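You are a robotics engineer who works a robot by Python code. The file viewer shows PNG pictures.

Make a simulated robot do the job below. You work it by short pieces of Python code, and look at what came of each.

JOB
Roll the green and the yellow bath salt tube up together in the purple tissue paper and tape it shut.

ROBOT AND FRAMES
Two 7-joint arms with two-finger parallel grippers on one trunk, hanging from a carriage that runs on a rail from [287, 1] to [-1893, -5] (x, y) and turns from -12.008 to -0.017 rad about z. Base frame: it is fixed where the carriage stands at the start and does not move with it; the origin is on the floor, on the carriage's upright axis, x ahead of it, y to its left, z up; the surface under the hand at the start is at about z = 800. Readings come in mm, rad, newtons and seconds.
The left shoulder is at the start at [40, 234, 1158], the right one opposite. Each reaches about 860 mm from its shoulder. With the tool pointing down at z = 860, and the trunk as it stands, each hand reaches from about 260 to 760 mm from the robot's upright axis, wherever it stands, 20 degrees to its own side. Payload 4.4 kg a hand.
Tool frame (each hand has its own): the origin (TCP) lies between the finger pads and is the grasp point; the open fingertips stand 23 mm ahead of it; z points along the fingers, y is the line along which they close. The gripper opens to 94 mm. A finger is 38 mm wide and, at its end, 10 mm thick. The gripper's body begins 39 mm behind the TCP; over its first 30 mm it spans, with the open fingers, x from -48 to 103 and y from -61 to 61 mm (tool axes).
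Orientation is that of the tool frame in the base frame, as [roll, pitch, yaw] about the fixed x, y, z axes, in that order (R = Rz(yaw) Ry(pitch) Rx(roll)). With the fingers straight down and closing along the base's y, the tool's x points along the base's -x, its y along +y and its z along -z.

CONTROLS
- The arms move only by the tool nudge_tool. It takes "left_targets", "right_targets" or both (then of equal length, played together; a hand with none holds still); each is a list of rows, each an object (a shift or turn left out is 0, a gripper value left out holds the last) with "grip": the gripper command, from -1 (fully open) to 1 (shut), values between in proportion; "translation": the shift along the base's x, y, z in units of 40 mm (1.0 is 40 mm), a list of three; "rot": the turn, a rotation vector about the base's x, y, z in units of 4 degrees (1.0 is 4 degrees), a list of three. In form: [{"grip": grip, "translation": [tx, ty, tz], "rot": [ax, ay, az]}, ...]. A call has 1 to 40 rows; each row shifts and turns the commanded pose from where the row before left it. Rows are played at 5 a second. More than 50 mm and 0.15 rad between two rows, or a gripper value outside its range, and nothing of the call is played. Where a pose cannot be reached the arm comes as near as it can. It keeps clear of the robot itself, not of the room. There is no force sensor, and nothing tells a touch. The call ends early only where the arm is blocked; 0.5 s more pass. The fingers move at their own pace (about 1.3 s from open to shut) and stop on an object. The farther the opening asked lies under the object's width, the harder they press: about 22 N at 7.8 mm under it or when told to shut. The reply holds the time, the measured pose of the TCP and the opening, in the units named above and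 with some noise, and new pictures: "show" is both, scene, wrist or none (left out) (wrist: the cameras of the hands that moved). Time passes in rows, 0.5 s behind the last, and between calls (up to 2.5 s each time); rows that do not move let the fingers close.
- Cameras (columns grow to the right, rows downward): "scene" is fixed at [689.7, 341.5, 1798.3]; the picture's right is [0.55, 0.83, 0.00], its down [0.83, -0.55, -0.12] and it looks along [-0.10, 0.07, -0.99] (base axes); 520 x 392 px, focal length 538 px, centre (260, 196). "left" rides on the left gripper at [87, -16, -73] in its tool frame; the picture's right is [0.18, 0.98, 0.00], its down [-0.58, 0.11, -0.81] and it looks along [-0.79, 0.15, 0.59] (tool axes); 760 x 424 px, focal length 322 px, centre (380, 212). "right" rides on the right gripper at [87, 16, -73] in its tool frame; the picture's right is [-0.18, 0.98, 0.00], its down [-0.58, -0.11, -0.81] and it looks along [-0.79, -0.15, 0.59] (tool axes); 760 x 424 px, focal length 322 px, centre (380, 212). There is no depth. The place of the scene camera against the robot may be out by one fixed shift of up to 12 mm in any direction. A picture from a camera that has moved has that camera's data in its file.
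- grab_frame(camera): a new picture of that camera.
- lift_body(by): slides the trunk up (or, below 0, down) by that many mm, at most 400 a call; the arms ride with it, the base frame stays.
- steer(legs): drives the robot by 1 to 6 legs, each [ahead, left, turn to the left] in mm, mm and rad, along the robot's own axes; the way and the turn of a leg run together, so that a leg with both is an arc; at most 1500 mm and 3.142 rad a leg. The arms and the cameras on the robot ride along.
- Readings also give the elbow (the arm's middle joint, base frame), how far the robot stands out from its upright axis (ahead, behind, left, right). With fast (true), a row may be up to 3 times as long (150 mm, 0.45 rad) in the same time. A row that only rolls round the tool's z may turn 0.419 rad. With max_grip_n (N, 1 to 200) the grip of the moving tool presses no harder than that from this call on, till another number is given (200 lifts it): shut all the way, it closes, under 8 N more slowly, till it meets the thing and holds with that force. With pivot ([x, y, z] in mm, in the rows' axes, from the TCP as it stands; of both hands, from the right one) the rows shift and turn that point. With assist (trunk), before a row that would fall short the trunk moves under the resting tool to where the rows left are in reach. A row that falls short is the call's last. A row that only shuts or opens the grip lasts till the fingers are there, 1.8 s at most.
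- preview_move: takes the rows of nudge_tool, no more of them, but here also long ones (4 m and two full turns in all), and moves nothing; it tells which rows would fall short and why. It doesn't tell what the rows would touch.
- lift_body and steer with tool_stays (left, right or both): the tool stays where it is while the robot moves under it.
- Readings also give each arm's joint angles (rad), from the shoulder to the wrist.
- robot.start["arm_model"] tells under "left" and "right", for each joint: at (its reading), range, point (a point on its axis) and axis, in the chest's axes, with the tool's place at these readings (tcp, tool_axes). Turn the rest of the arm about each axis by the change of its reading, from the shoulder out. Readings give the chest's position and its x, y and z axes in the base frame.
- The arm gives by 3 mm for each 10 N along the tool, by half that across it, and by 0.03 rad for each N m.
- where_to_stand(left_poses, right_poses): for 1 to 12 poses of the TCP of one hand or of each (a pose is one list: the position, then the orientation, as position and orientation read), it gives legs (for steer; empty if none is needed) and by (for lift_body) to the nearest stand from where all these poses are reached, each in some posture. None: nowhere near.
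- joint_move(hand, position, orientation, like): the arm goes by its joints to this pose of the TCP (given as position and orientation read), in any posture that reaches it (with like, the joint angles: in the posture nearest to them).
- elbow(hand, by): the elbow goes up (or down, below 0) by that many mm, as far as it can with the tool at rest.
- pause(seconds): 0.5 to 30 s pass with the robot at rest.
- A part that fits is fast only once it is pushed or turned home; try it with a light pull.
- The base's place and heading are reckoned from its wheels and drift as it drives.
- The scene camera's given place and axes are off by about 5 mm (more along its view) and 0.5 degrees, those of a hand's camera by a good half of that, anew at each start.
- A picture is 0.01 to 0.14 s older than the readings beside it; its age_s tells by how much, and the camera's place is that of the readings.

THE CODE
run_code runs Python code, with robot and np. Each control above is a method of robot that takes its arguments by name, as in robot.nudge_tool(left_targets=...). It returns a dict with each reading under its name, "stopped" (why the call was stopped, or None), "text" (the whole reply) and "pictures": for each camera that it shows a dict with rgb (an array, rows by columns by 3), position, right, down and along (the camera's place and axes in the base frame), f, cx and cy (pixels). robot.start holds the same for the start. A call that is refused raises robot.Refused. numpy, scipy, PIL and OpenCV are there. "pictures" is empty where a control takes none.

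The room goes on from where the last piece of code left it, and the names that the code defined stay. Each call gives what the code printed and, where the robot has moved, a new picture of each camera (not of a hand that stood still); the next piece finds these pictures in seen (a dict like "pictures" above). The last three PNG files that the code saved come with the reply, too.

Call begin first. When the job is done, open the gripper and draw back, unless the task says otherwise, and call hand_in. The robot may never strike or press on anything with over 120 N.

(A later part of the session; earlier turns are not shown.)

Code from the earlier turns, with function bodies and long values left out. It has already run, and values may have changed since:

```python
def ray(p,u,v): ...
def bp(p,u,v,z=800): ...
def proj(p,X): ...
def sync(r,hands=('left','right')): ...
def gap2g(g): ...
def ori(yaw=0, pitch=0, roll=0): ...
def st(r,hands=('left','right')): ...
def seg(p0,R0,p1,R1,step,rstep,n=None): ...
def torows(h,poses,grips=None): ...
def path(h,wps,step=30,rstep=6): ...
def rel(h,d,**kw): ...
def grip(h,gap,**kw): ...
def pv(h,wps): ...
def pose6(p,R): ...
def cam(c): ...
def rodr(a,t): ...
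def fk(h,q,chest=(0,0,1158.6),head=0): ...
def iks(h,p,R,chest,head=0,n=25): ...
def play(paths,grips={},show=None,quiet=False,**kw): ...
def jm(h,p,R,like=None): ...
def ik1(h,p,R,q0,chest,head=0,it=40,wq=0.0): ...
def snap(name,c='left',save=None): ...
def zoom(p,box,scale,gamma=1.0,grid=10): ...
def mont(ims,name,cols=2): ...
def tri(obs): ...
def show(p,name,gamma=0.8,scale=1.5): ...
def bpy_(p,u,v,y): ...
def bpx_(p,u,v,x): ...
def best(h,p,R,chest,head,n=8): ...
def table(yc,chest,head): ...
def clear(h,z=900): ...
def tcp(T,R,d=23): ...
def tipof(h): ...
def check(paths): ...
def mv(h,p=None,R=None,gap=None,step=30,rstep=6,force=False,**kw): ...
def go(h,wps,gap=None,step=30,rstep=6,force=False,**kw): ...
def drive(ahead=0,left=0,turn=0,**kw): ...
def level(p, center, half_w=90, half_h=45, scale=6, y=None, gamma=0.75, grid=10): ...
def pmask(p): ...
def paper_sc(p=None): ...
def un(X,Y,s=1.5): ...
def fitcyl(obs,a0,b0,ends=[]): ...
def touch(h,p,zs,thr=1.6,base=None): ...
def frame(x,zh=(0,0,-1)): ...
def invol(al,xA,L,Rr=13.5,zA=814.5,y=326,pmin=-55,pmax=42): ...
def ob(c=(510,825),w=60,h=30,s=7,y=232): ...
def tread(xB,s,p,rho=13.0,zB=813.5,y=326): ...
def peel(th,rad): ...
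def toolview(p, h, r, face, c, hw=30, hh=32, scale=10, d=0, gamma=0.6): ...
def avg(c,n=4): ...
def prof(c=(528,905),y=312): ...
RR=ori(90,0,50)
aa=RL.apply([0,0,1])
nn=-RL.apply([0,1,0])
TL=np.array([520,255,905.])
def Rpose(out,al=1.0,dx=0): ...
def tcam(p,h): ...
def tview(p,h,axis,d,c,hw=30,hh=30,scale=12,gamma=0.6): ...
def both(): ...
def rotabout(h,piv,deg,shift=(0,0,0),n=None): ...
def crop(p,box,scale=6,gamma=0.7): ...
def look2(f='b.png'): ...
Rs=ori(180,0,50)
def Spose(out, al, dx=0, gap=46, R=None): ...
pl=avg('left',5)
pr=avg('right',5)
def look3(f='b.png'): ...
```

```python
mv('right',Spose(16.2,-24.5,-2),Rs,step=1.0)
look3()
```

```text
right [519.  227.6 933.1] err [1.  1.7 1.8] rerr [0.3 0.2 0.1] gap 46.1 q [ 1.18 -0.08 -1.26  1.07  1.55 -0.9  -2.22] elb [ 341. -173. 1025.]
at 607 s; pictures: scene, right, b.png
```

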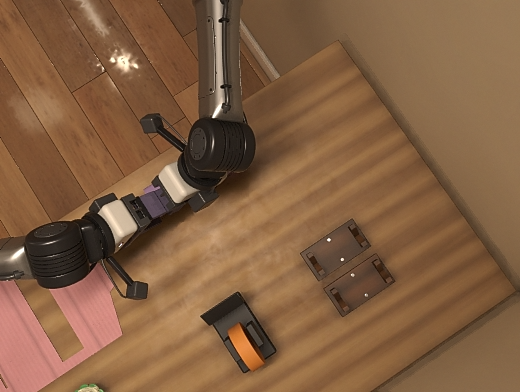

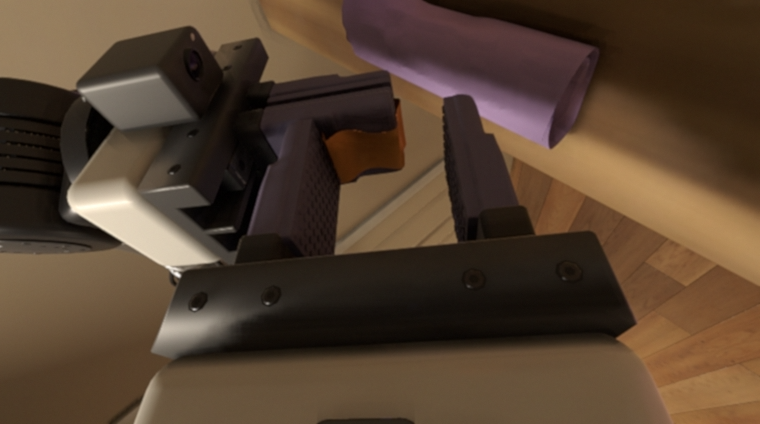

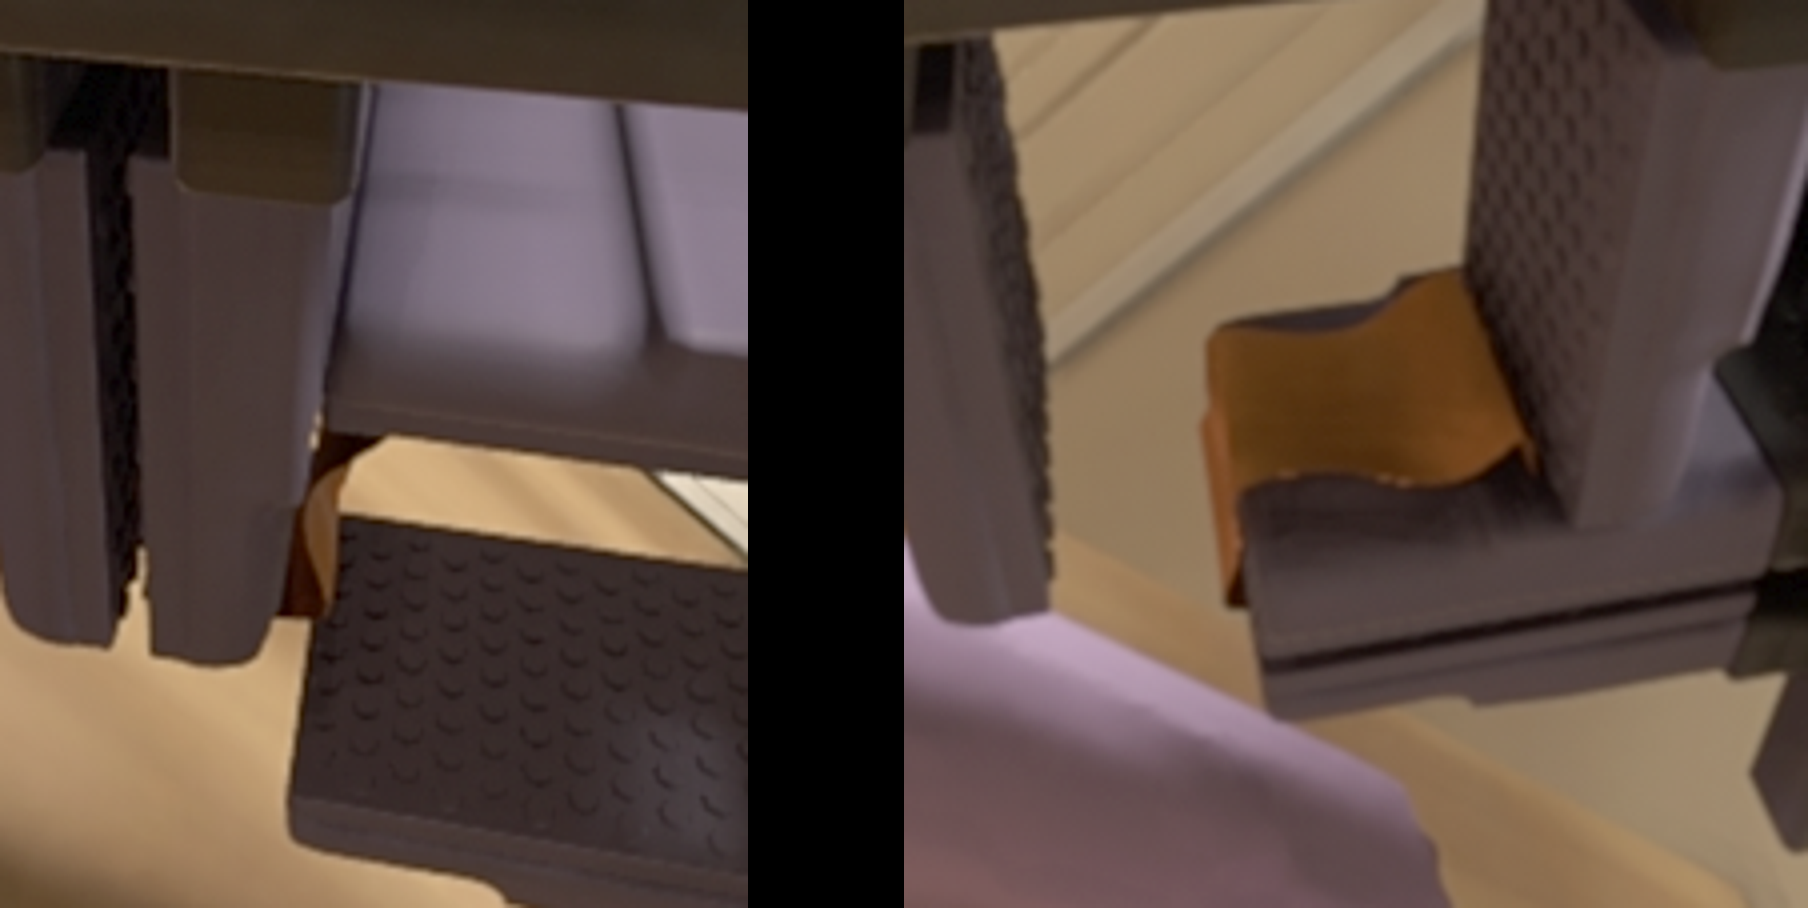

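```python
mv('right',Spose(17.5,-28.5,-2),Rs,step=1.0)
look3()
```

```text
right [519.1 229.4 935.9] err [1.1 1.9 0.7] rerr [0.2 0.2 0.2] gap 45.4 q [ 1.18 -0.09 -1.26  1.07  1.55 -0.91 -2.21] elb [ 344. -169. 1023.]
at 610 s; pictures: scene, right, b.png
```

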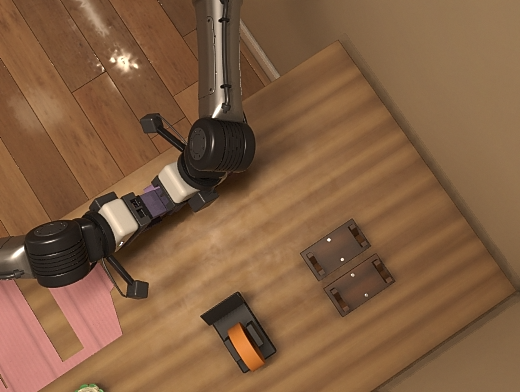

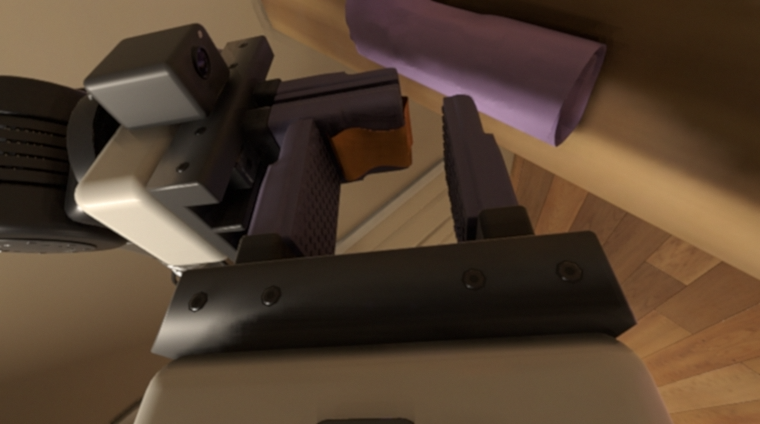

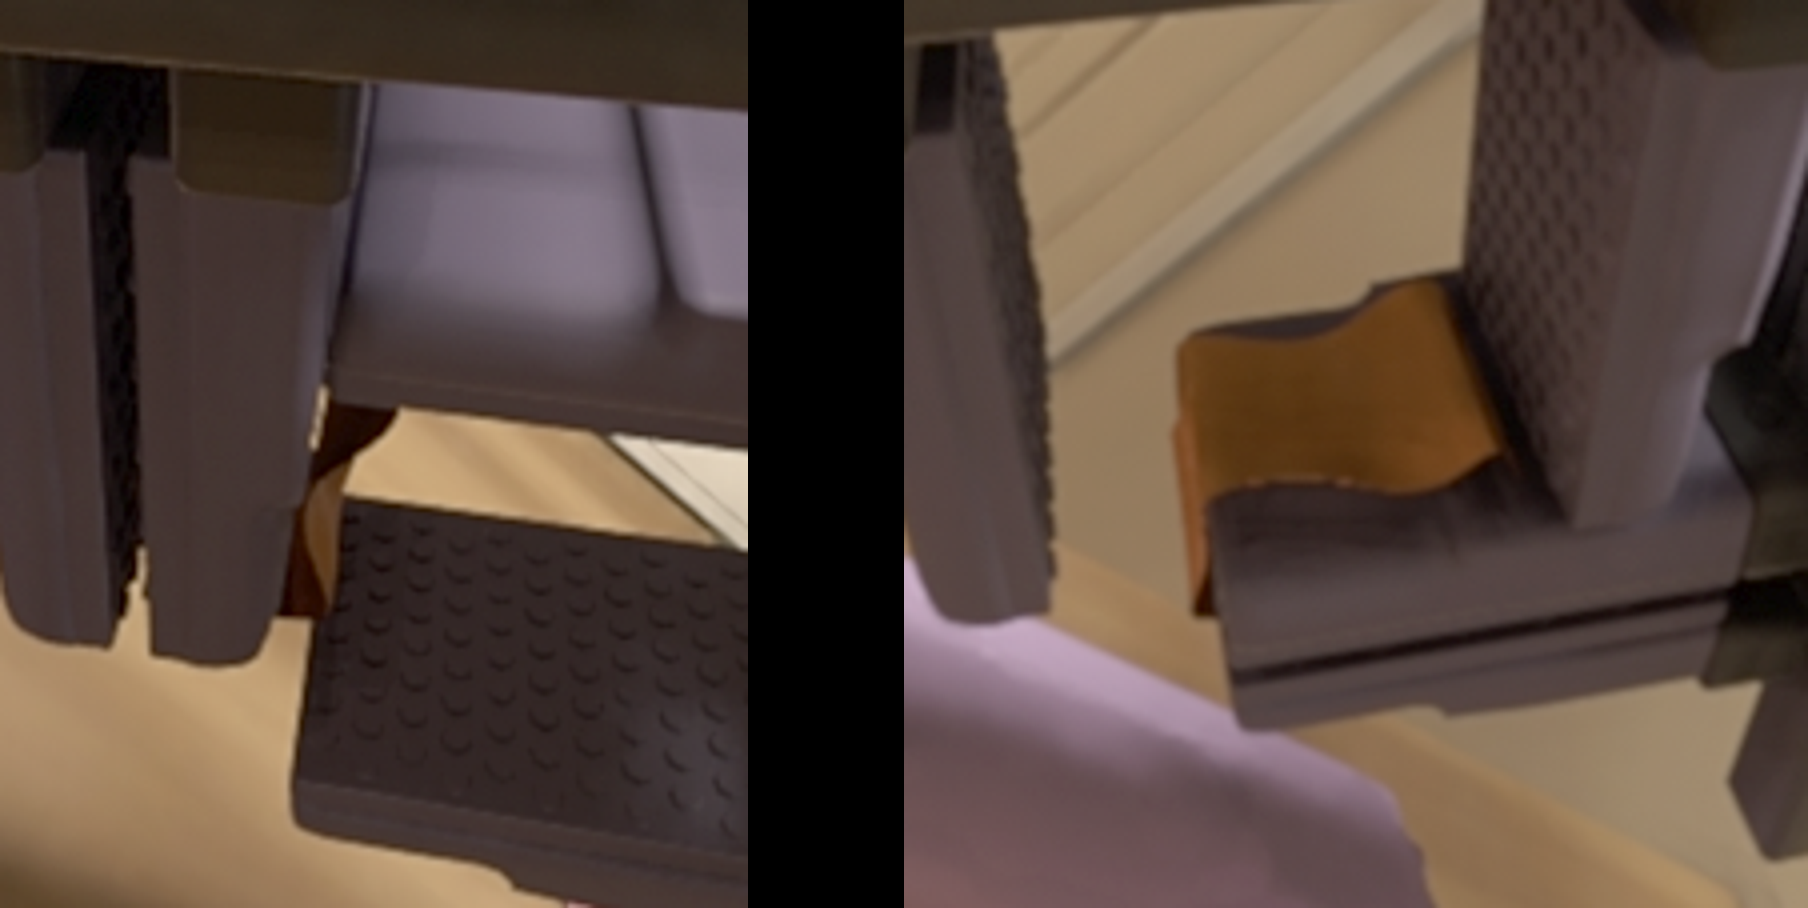

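```python
mv('right',Spose(19,-32,-2),Rs,step=1.5,quiet=True)
mv('right',Spose(32,-32,-2),Rs,step=4)
look3()
pl=avg('left',5)
mont([tview(pl,'left','x',10,(-12,3),18,30,12),tview(pl,'left','x',-13,(-12,3),18,30,12)],'a.png',2)
```

```text
right [518.5 221.  947.4] err [0.5 2.3 0.2] rerr [0.1 0.2 0.1] gap 45.4 q [ 1.2  -0.06 -1.28  1.12  1.57 -0.9  -2.18] elb [ 346. -182. 1034.]
at 613 s; pictures: scene, right, b.png, a.png
```

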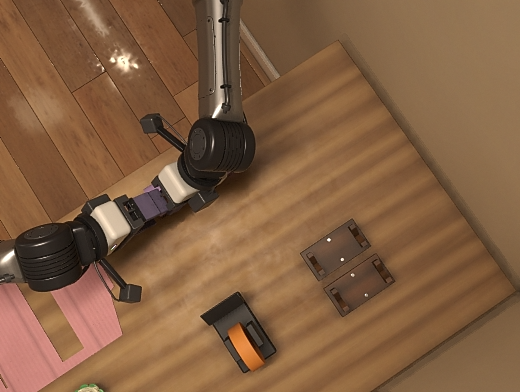

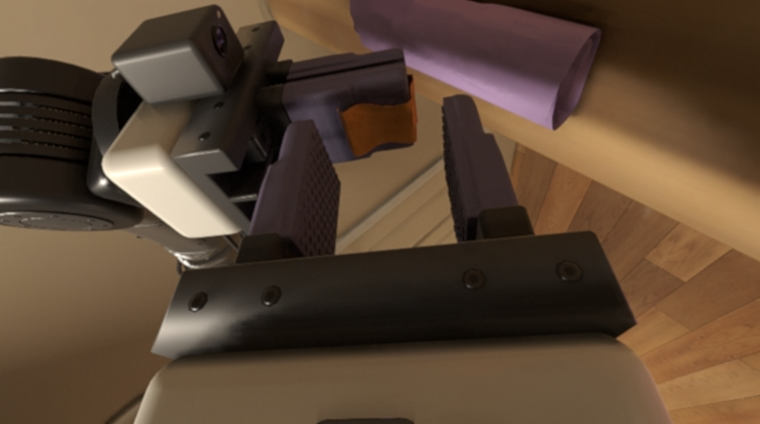

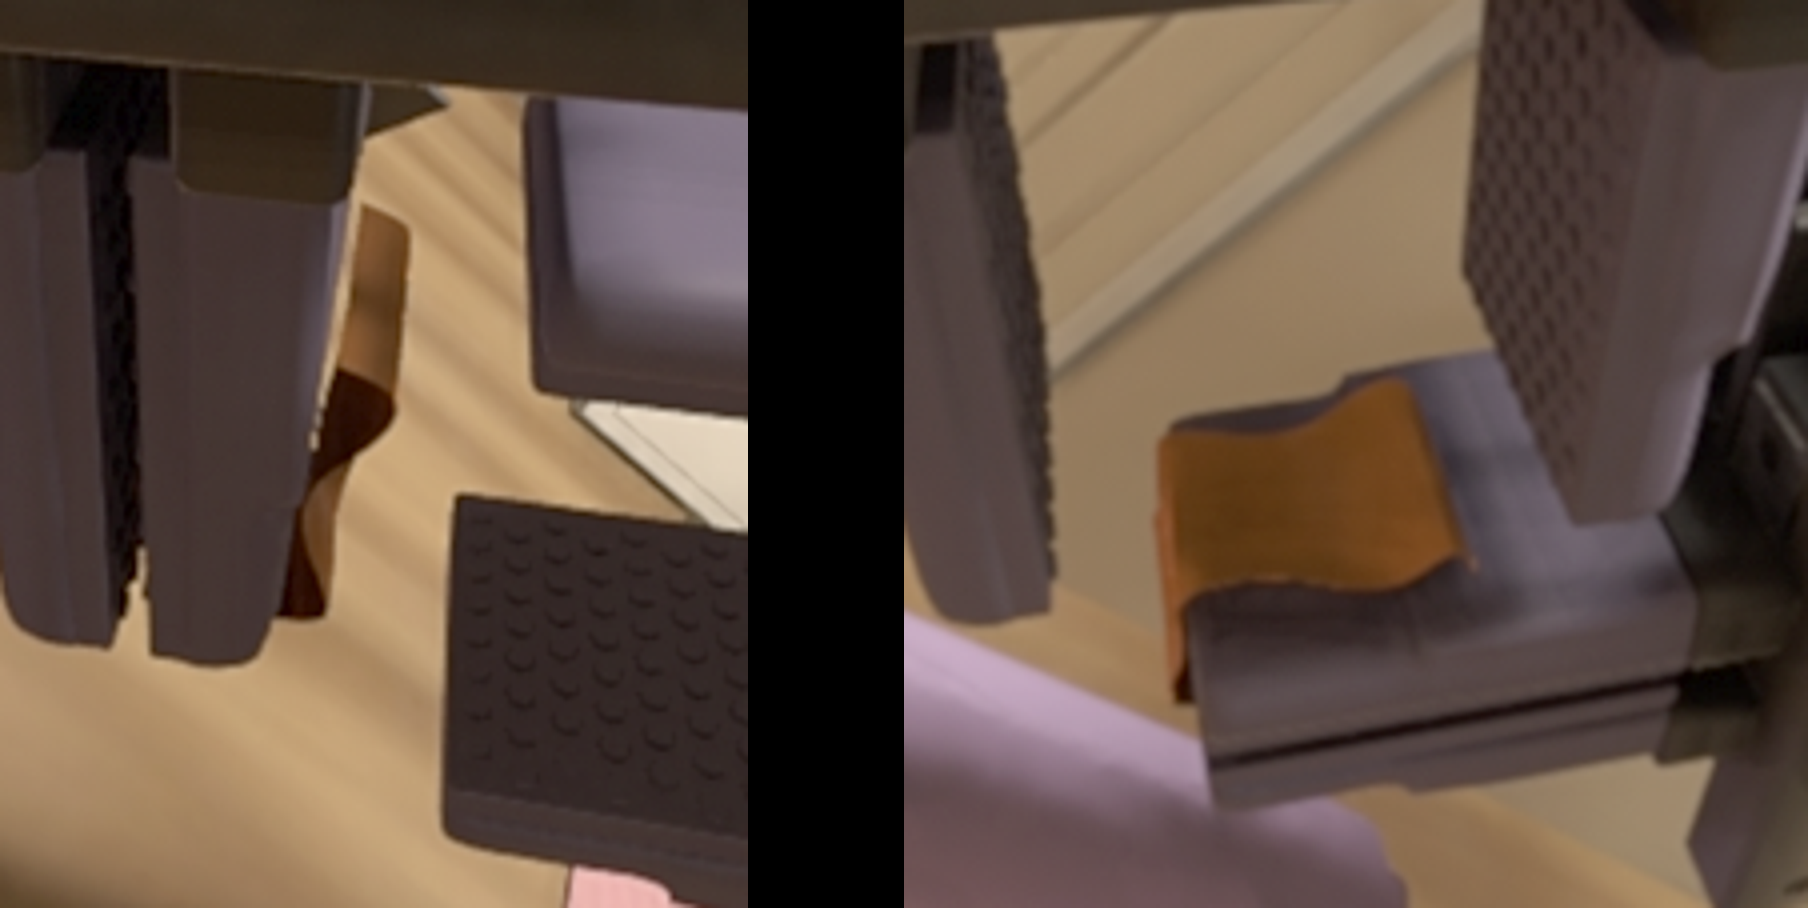

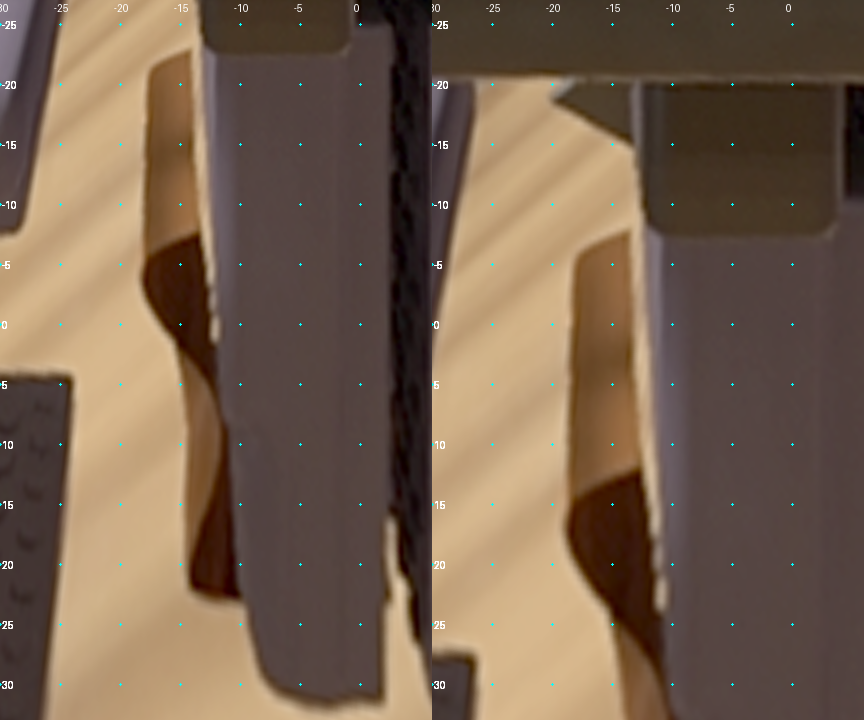

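```python
def Hpose(out,al,dx=-2.8,R=None): 
    R=RR if R is None else R
    return tcp(TL+nn*out+aa*al+[dx,0,0],R)
w=[(tcp(TL+nn*45-aa*5,Rs),Rs),(tcp(TL+nn*45,ori(135,0,50)),ori(135,0,50)),(tcp(TL+nn*45-aa*5,RR),RR),(Hpose(28,-25),RR)]
pa={'right':path('right',w,15,6)}
print(check(pa)); play(pa,{'right':gap2g(34)})
def look4(f='b.png',zR=26):
    pl=avg('left',4); pr=avg('right',4)
    mont([crop(pl,(500,220,780,560),4),crop(pr,(420,260,760,600),4)],f,2)
    return pl,pr
pl,pr=look4()
mont([tview(pl,'left','x',14,(-15,-3),20,28,11),tview(pr,'right','z',30,(0,0),25,28,11)],'a.png',2)
```

```text
True
right [518.  233.7 957.9] err [0.8 1.7 1. ] rerr [ 0.1 -0.  -0.2] gap 34.8 q [ 1.22 -0.09 -1.27  1.08  1.55 -0.92 -0.6 ] elb [ 348. -167. 1039.]
at 617 s; pictures: scene, right, b.png, a.png
```

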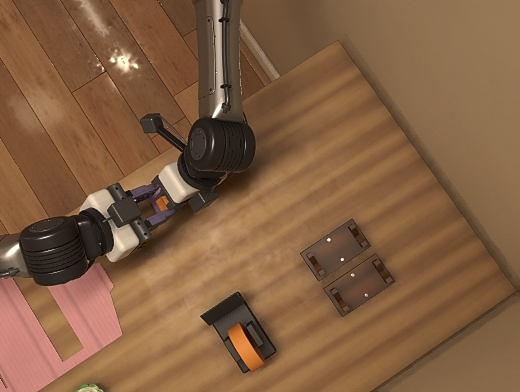

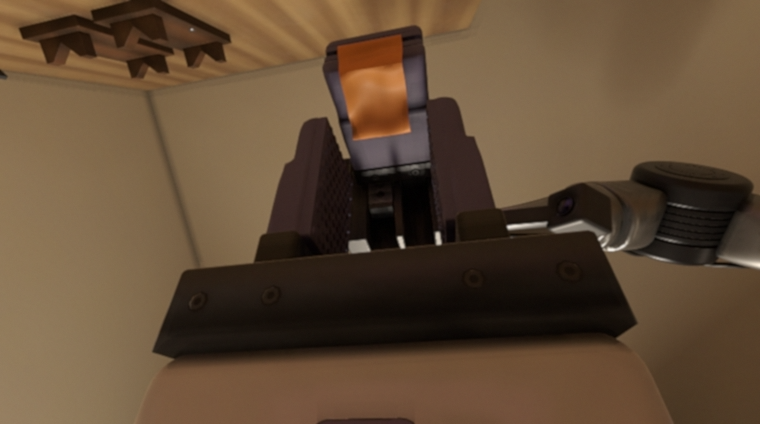

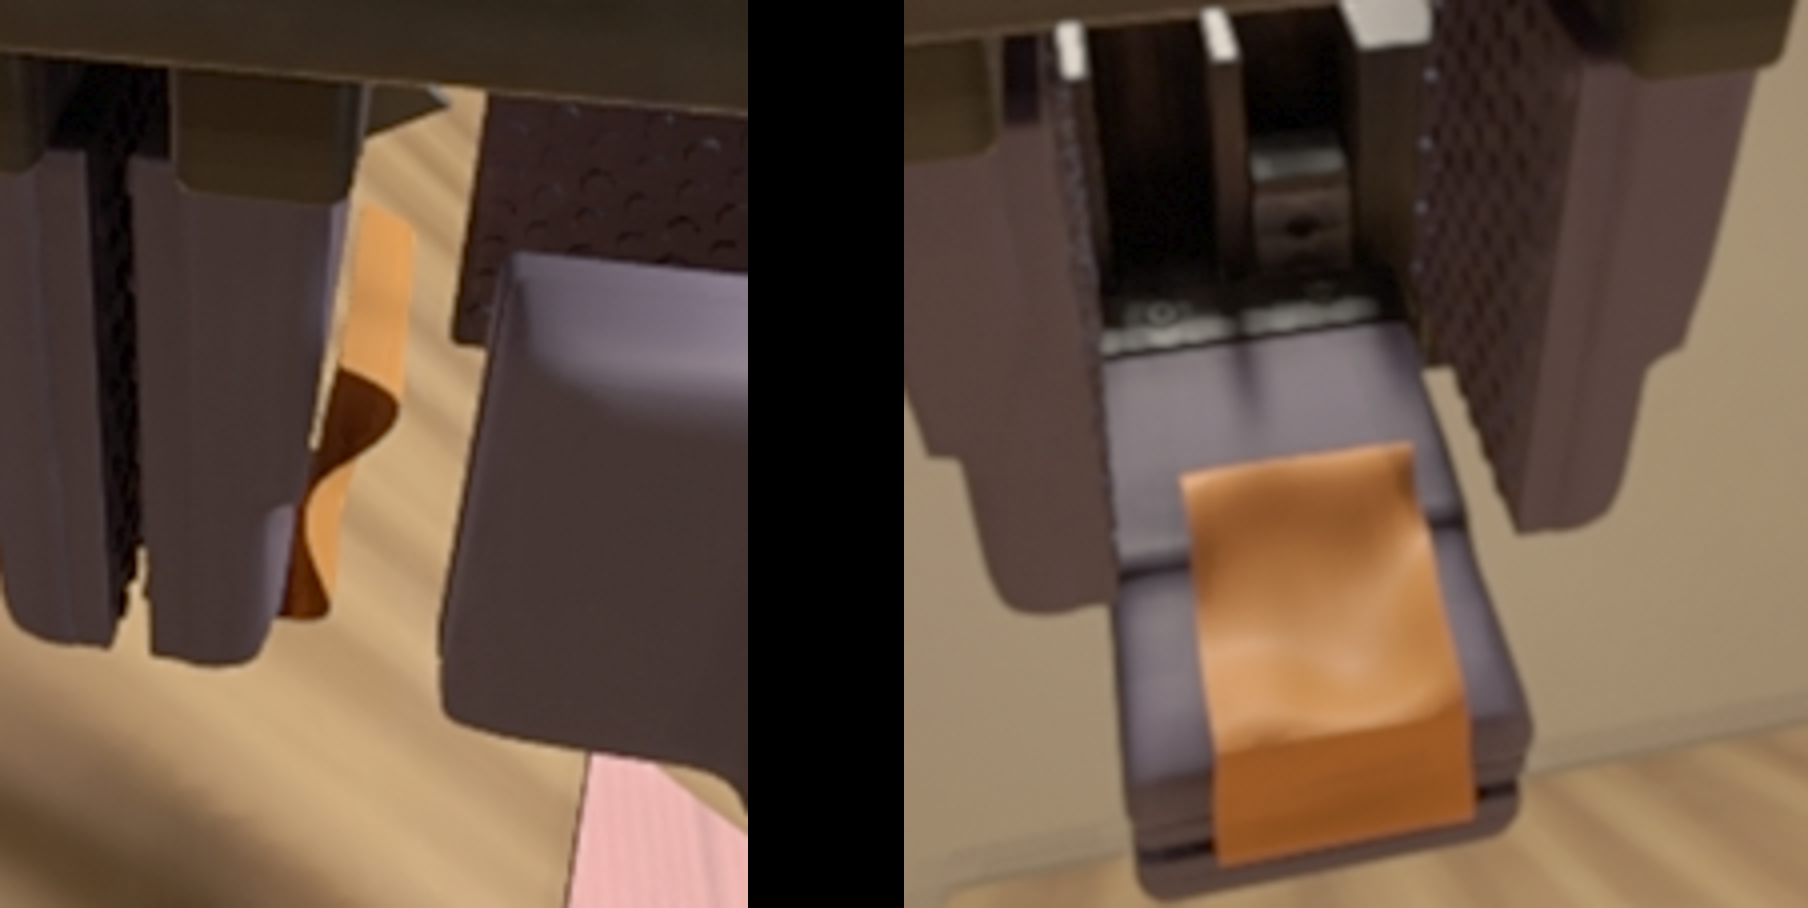

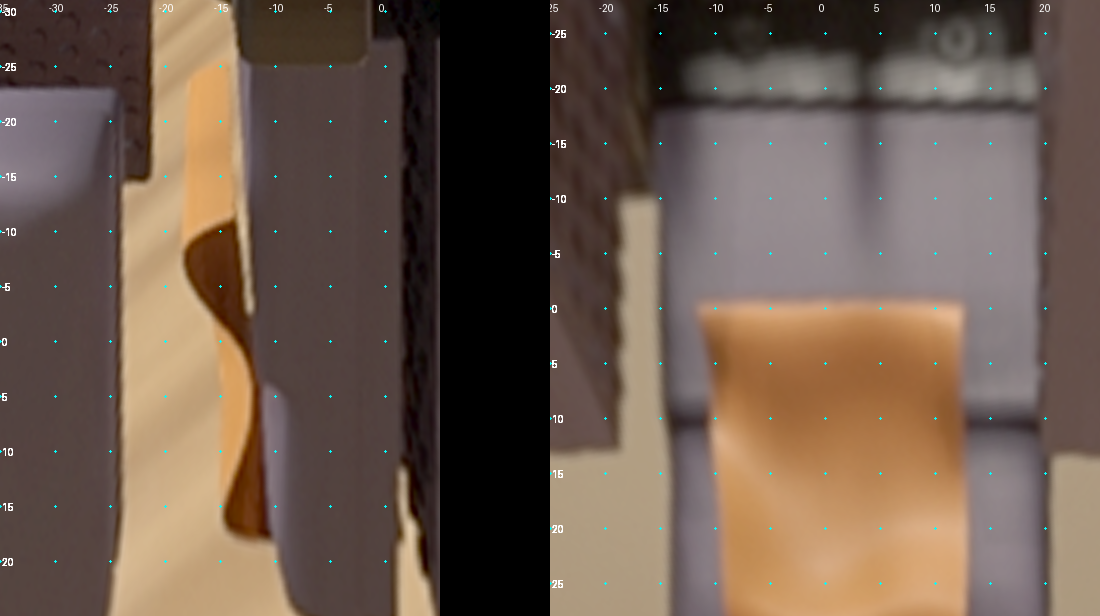

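```python
mv('right',Hpose(18,-26),RR,step=2.5)
pl,pr=look4('a.png')
grip('right',21,max_grip_n=3); r=robot.pause(seconds=0.6); st(r,['right'])
pl,pr=look4()
```

```text
right [516.9 243.6 951.8] err [-0.3  3.3  0.5] rerr [ 0.1 -0.  -0. ] gap 34.8 q [ 1.21 -0.12 -1.27  1.05  1.55 -0.91 -0.61] elb [ 345. -157. 1036.]
right [517.1 243.2 952.3] err [-0.1  2.9  1. ] rerr [ 0.1 -0.1 -0.1] gap 24.1 q [ 1.21 -0.12 -1.27  1.05  1.55 -0.91 -0.61] elb [ 345. -157. 1036.]
right [517.1 243.2 952.2] err [-0.1  2.9  0.9] rerr [ 0.1 -0.1 -0.1] gap 24.1 q [ 1.21 -0.12 -1.27  1.05  1.55 -0.91 -0.61] elb [ 345. -157. 1036.]
at 620 s; pictures: scene, right, a.png, b.png
```

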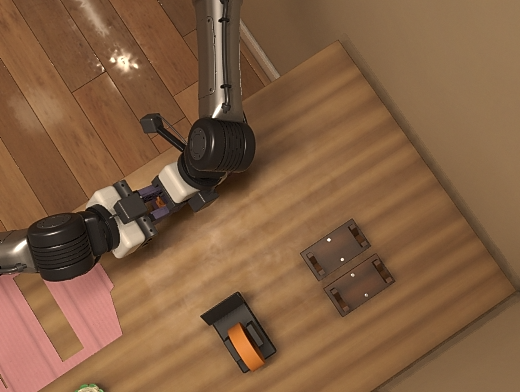

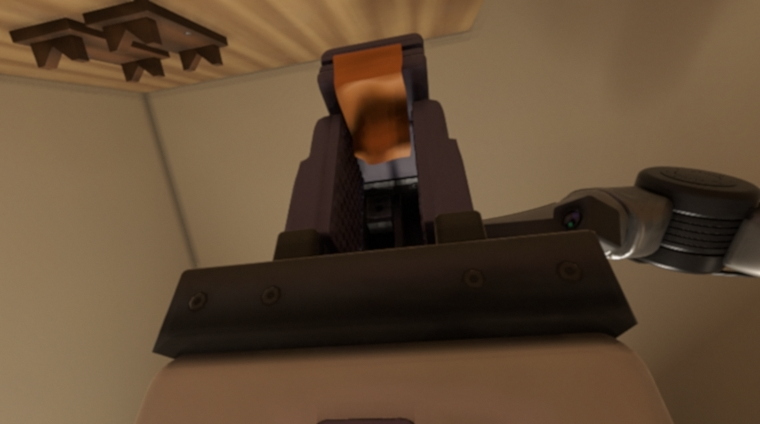

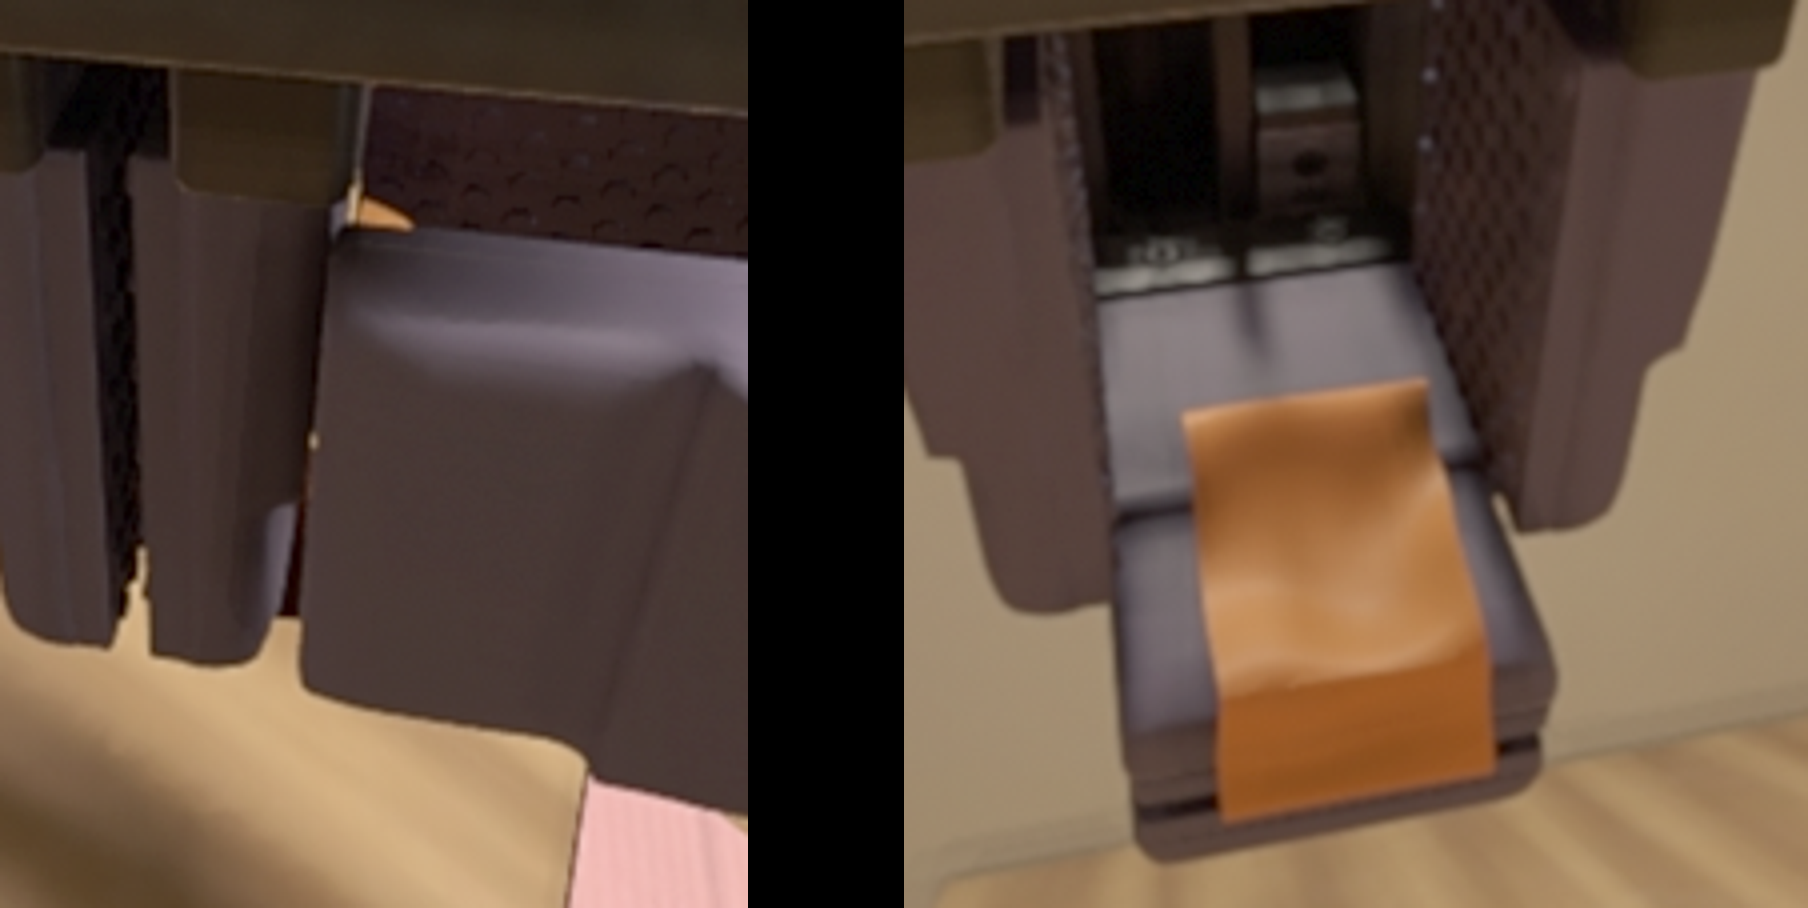

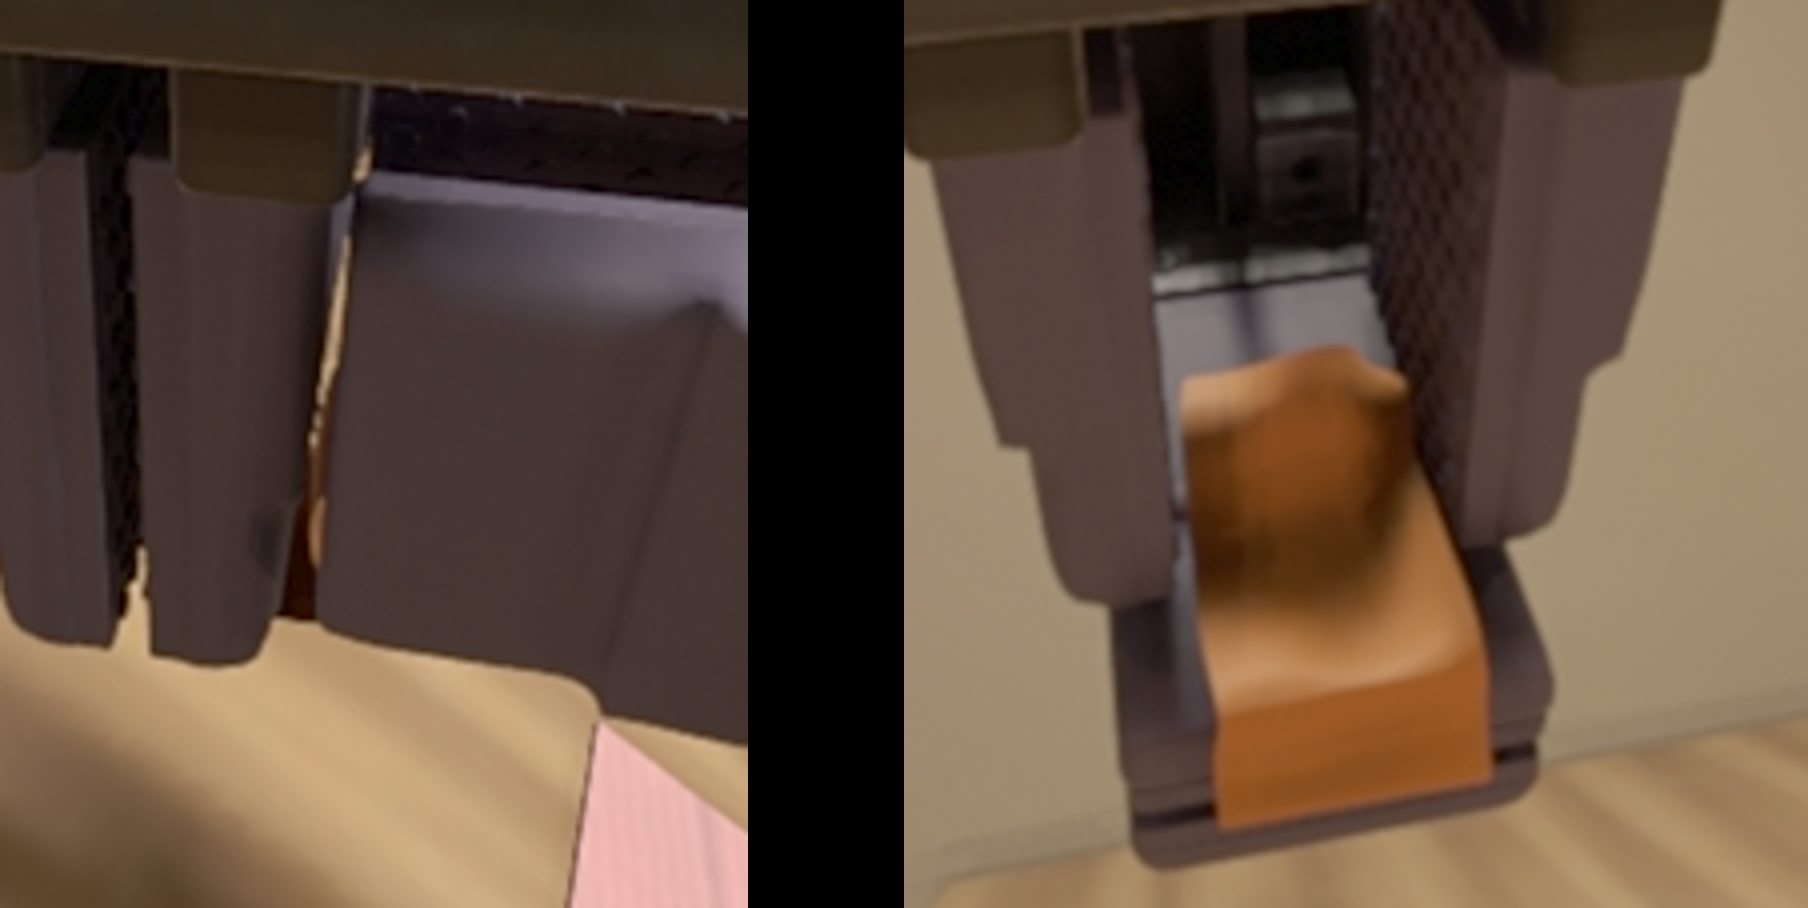

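```python
mv('right',Hpose(24,-24),RR,step=1.2)
pl,pr=look4()
```

```text
right [519.6 235.2 954.3] err [2.4 0.8 0.7] rerr [ 0.1 -0.1 -0.1] gap 20.7 q [ 1.21 -0.1  -1.26  1.08  1.54 -0.92 -0.61] elb [ 346. -164. 1038.]
at 622 s; pictures: scene, right, b.png
```

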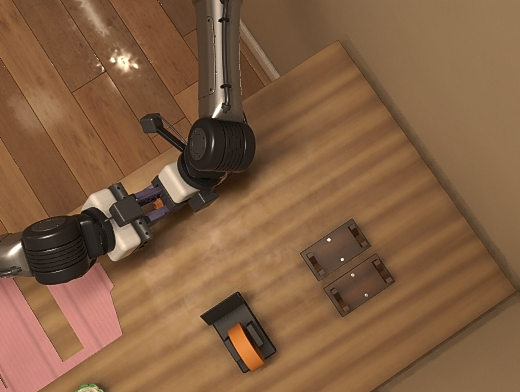

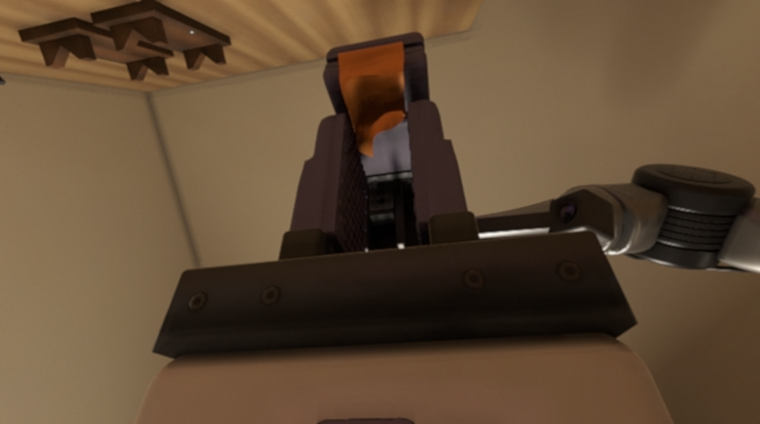

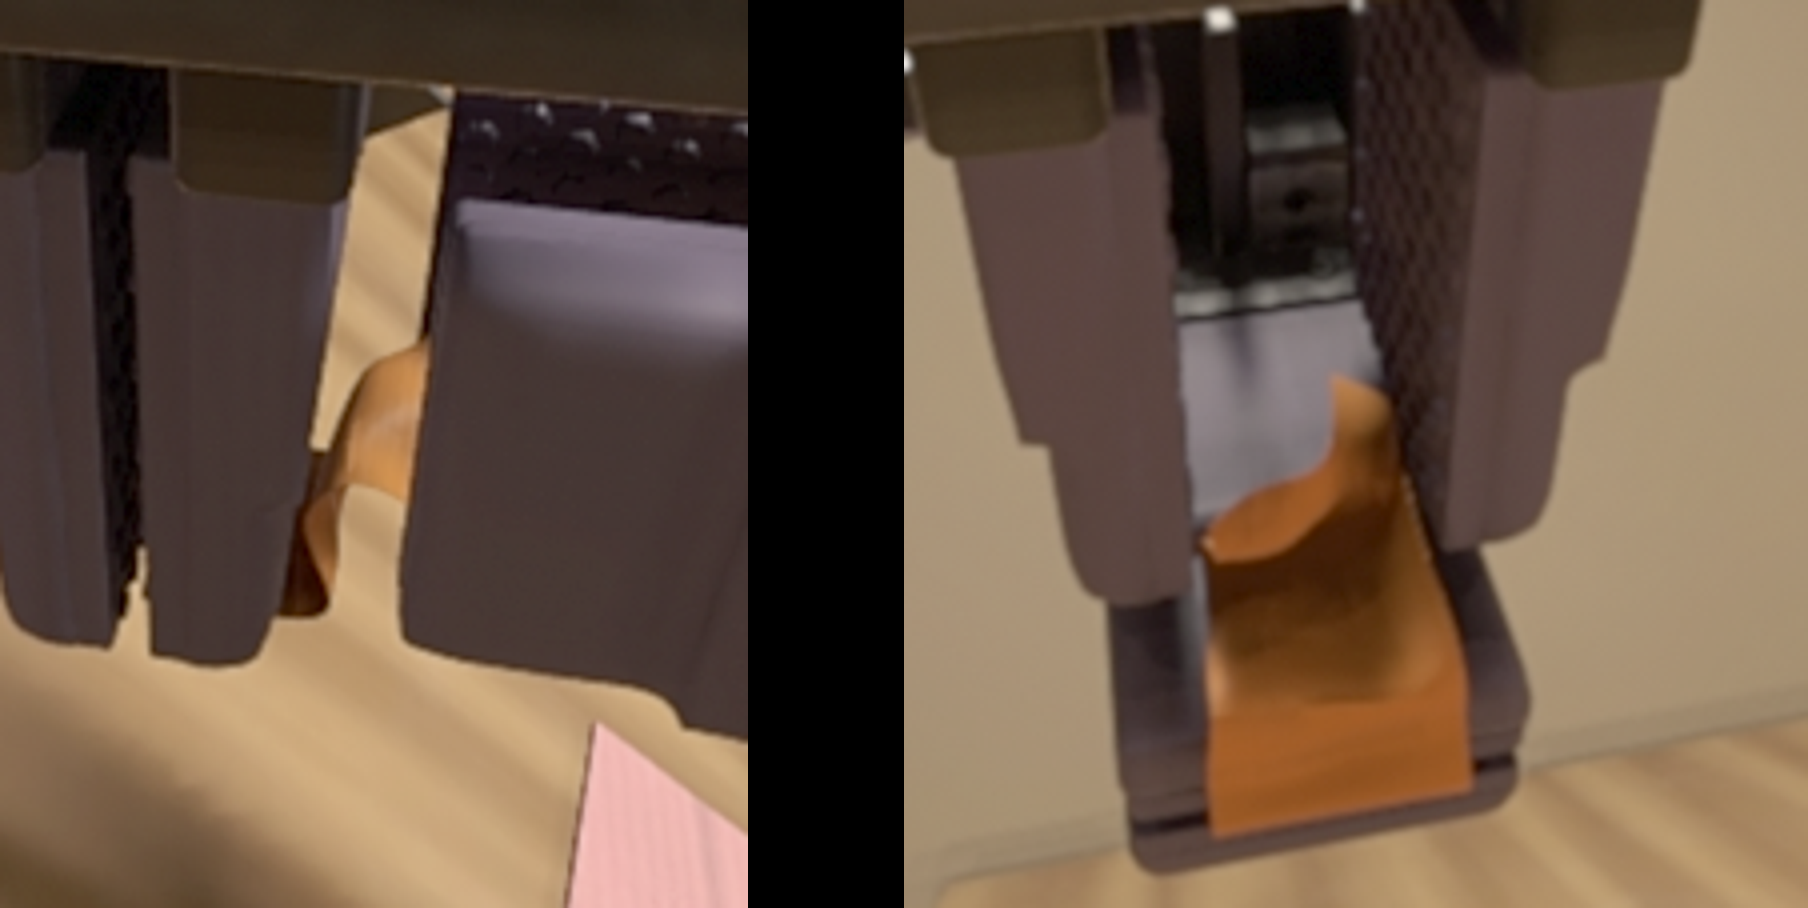

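```python
mv('right',Hpose(27,-14),RR,step=1.5)
pl,pr=look4()
```

```text
right [519.9 228.4 948.3] err [2.7 2.7 0.4] rerr [ 0.1 -0.1 -0.1] gap 20.7 q [ 1.2  -0.08 -1.26  1.09  1.54 -0.92 -0.61] elb [ 347. -172. 1032.]
at 624 s; pictures: scene, right, b.png
```

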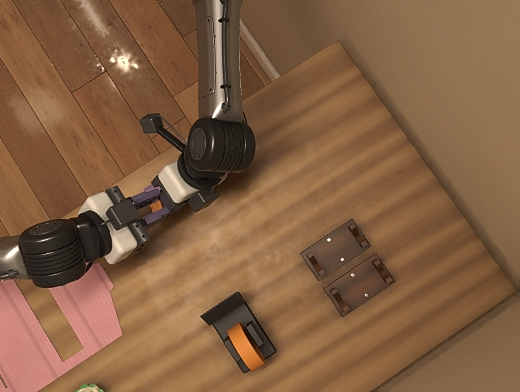

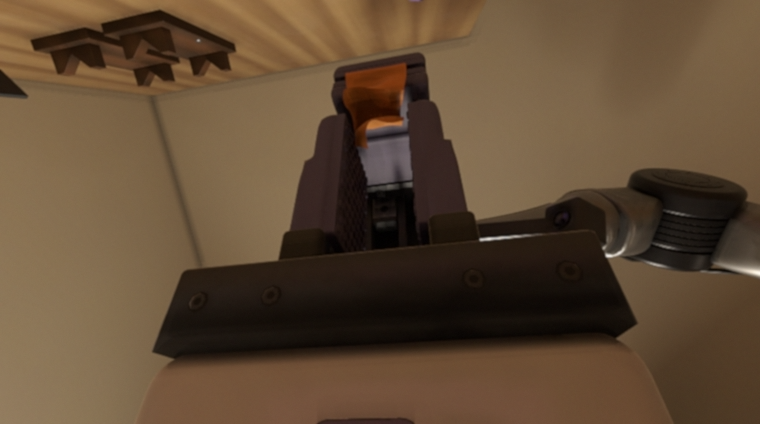

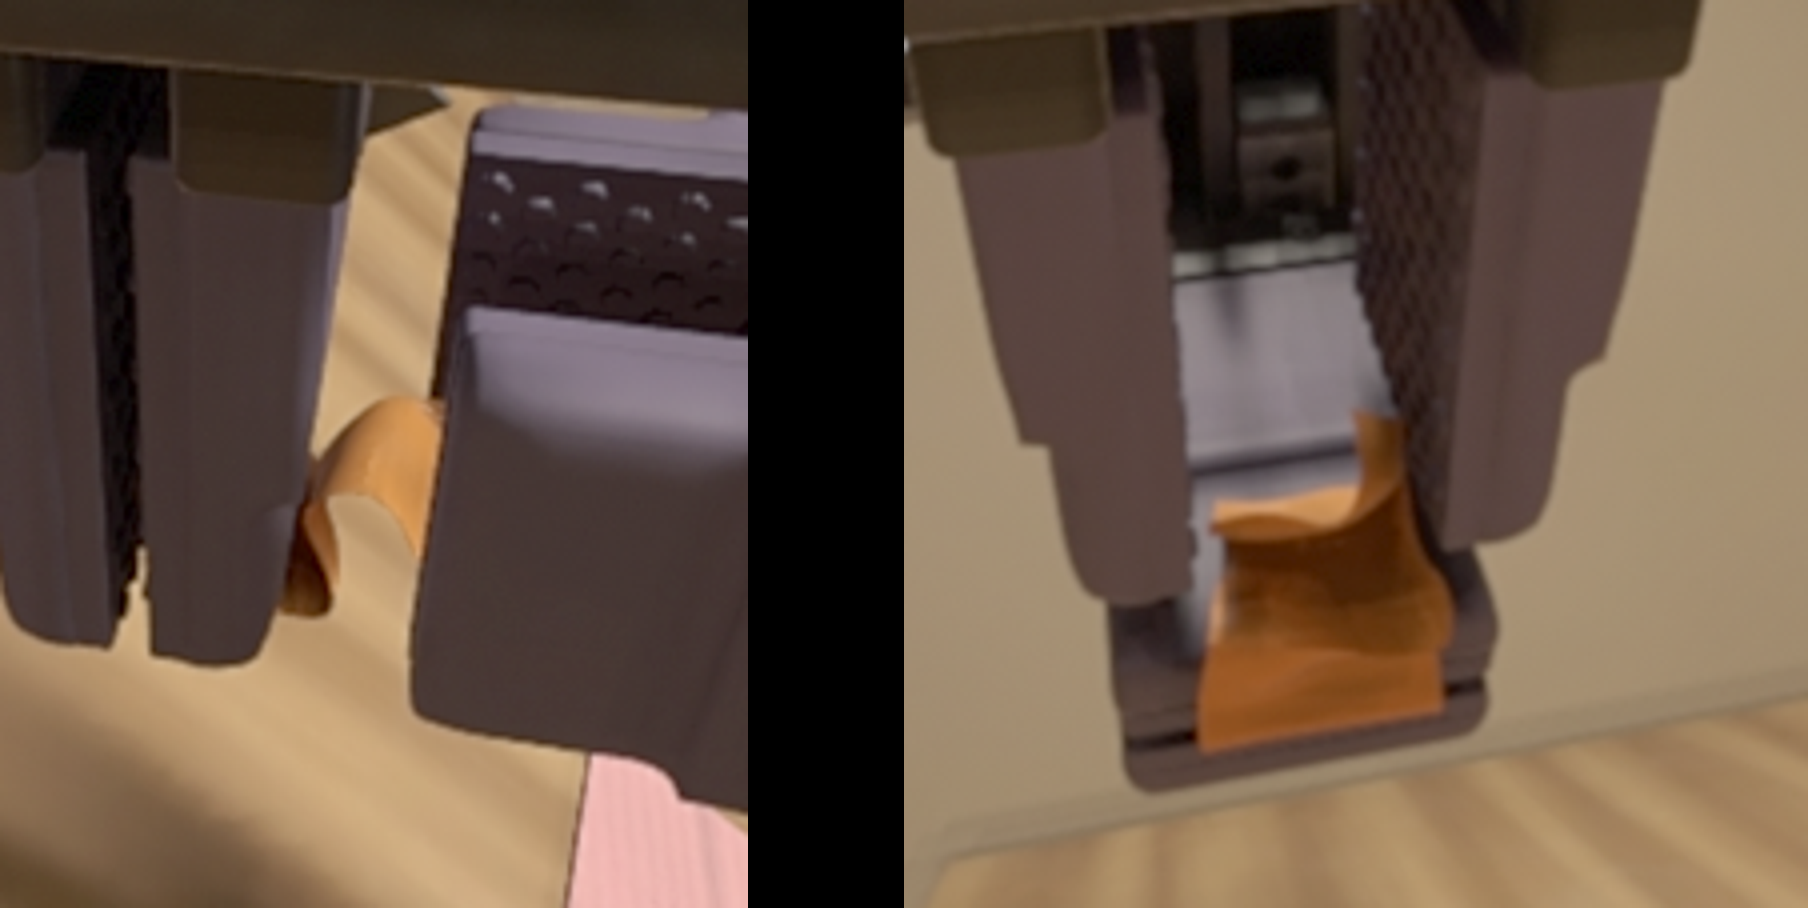

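```python
mv('right',Hpose(35,-9,-4),RR,step=1.5)
pl,pr=look4()
```

```text
right [516.9 219.8 949.6] err [0.9 3.4 0.4] rerr [ 0.1 -0.1 -0.1] gap 20.7 q [ 1.19 -0.05 -1.26  1.13  1.54 -0.92 -0.59] elb [ 347. -181. 1029.]
at 626 s; pictures: scene, right, b.png
```

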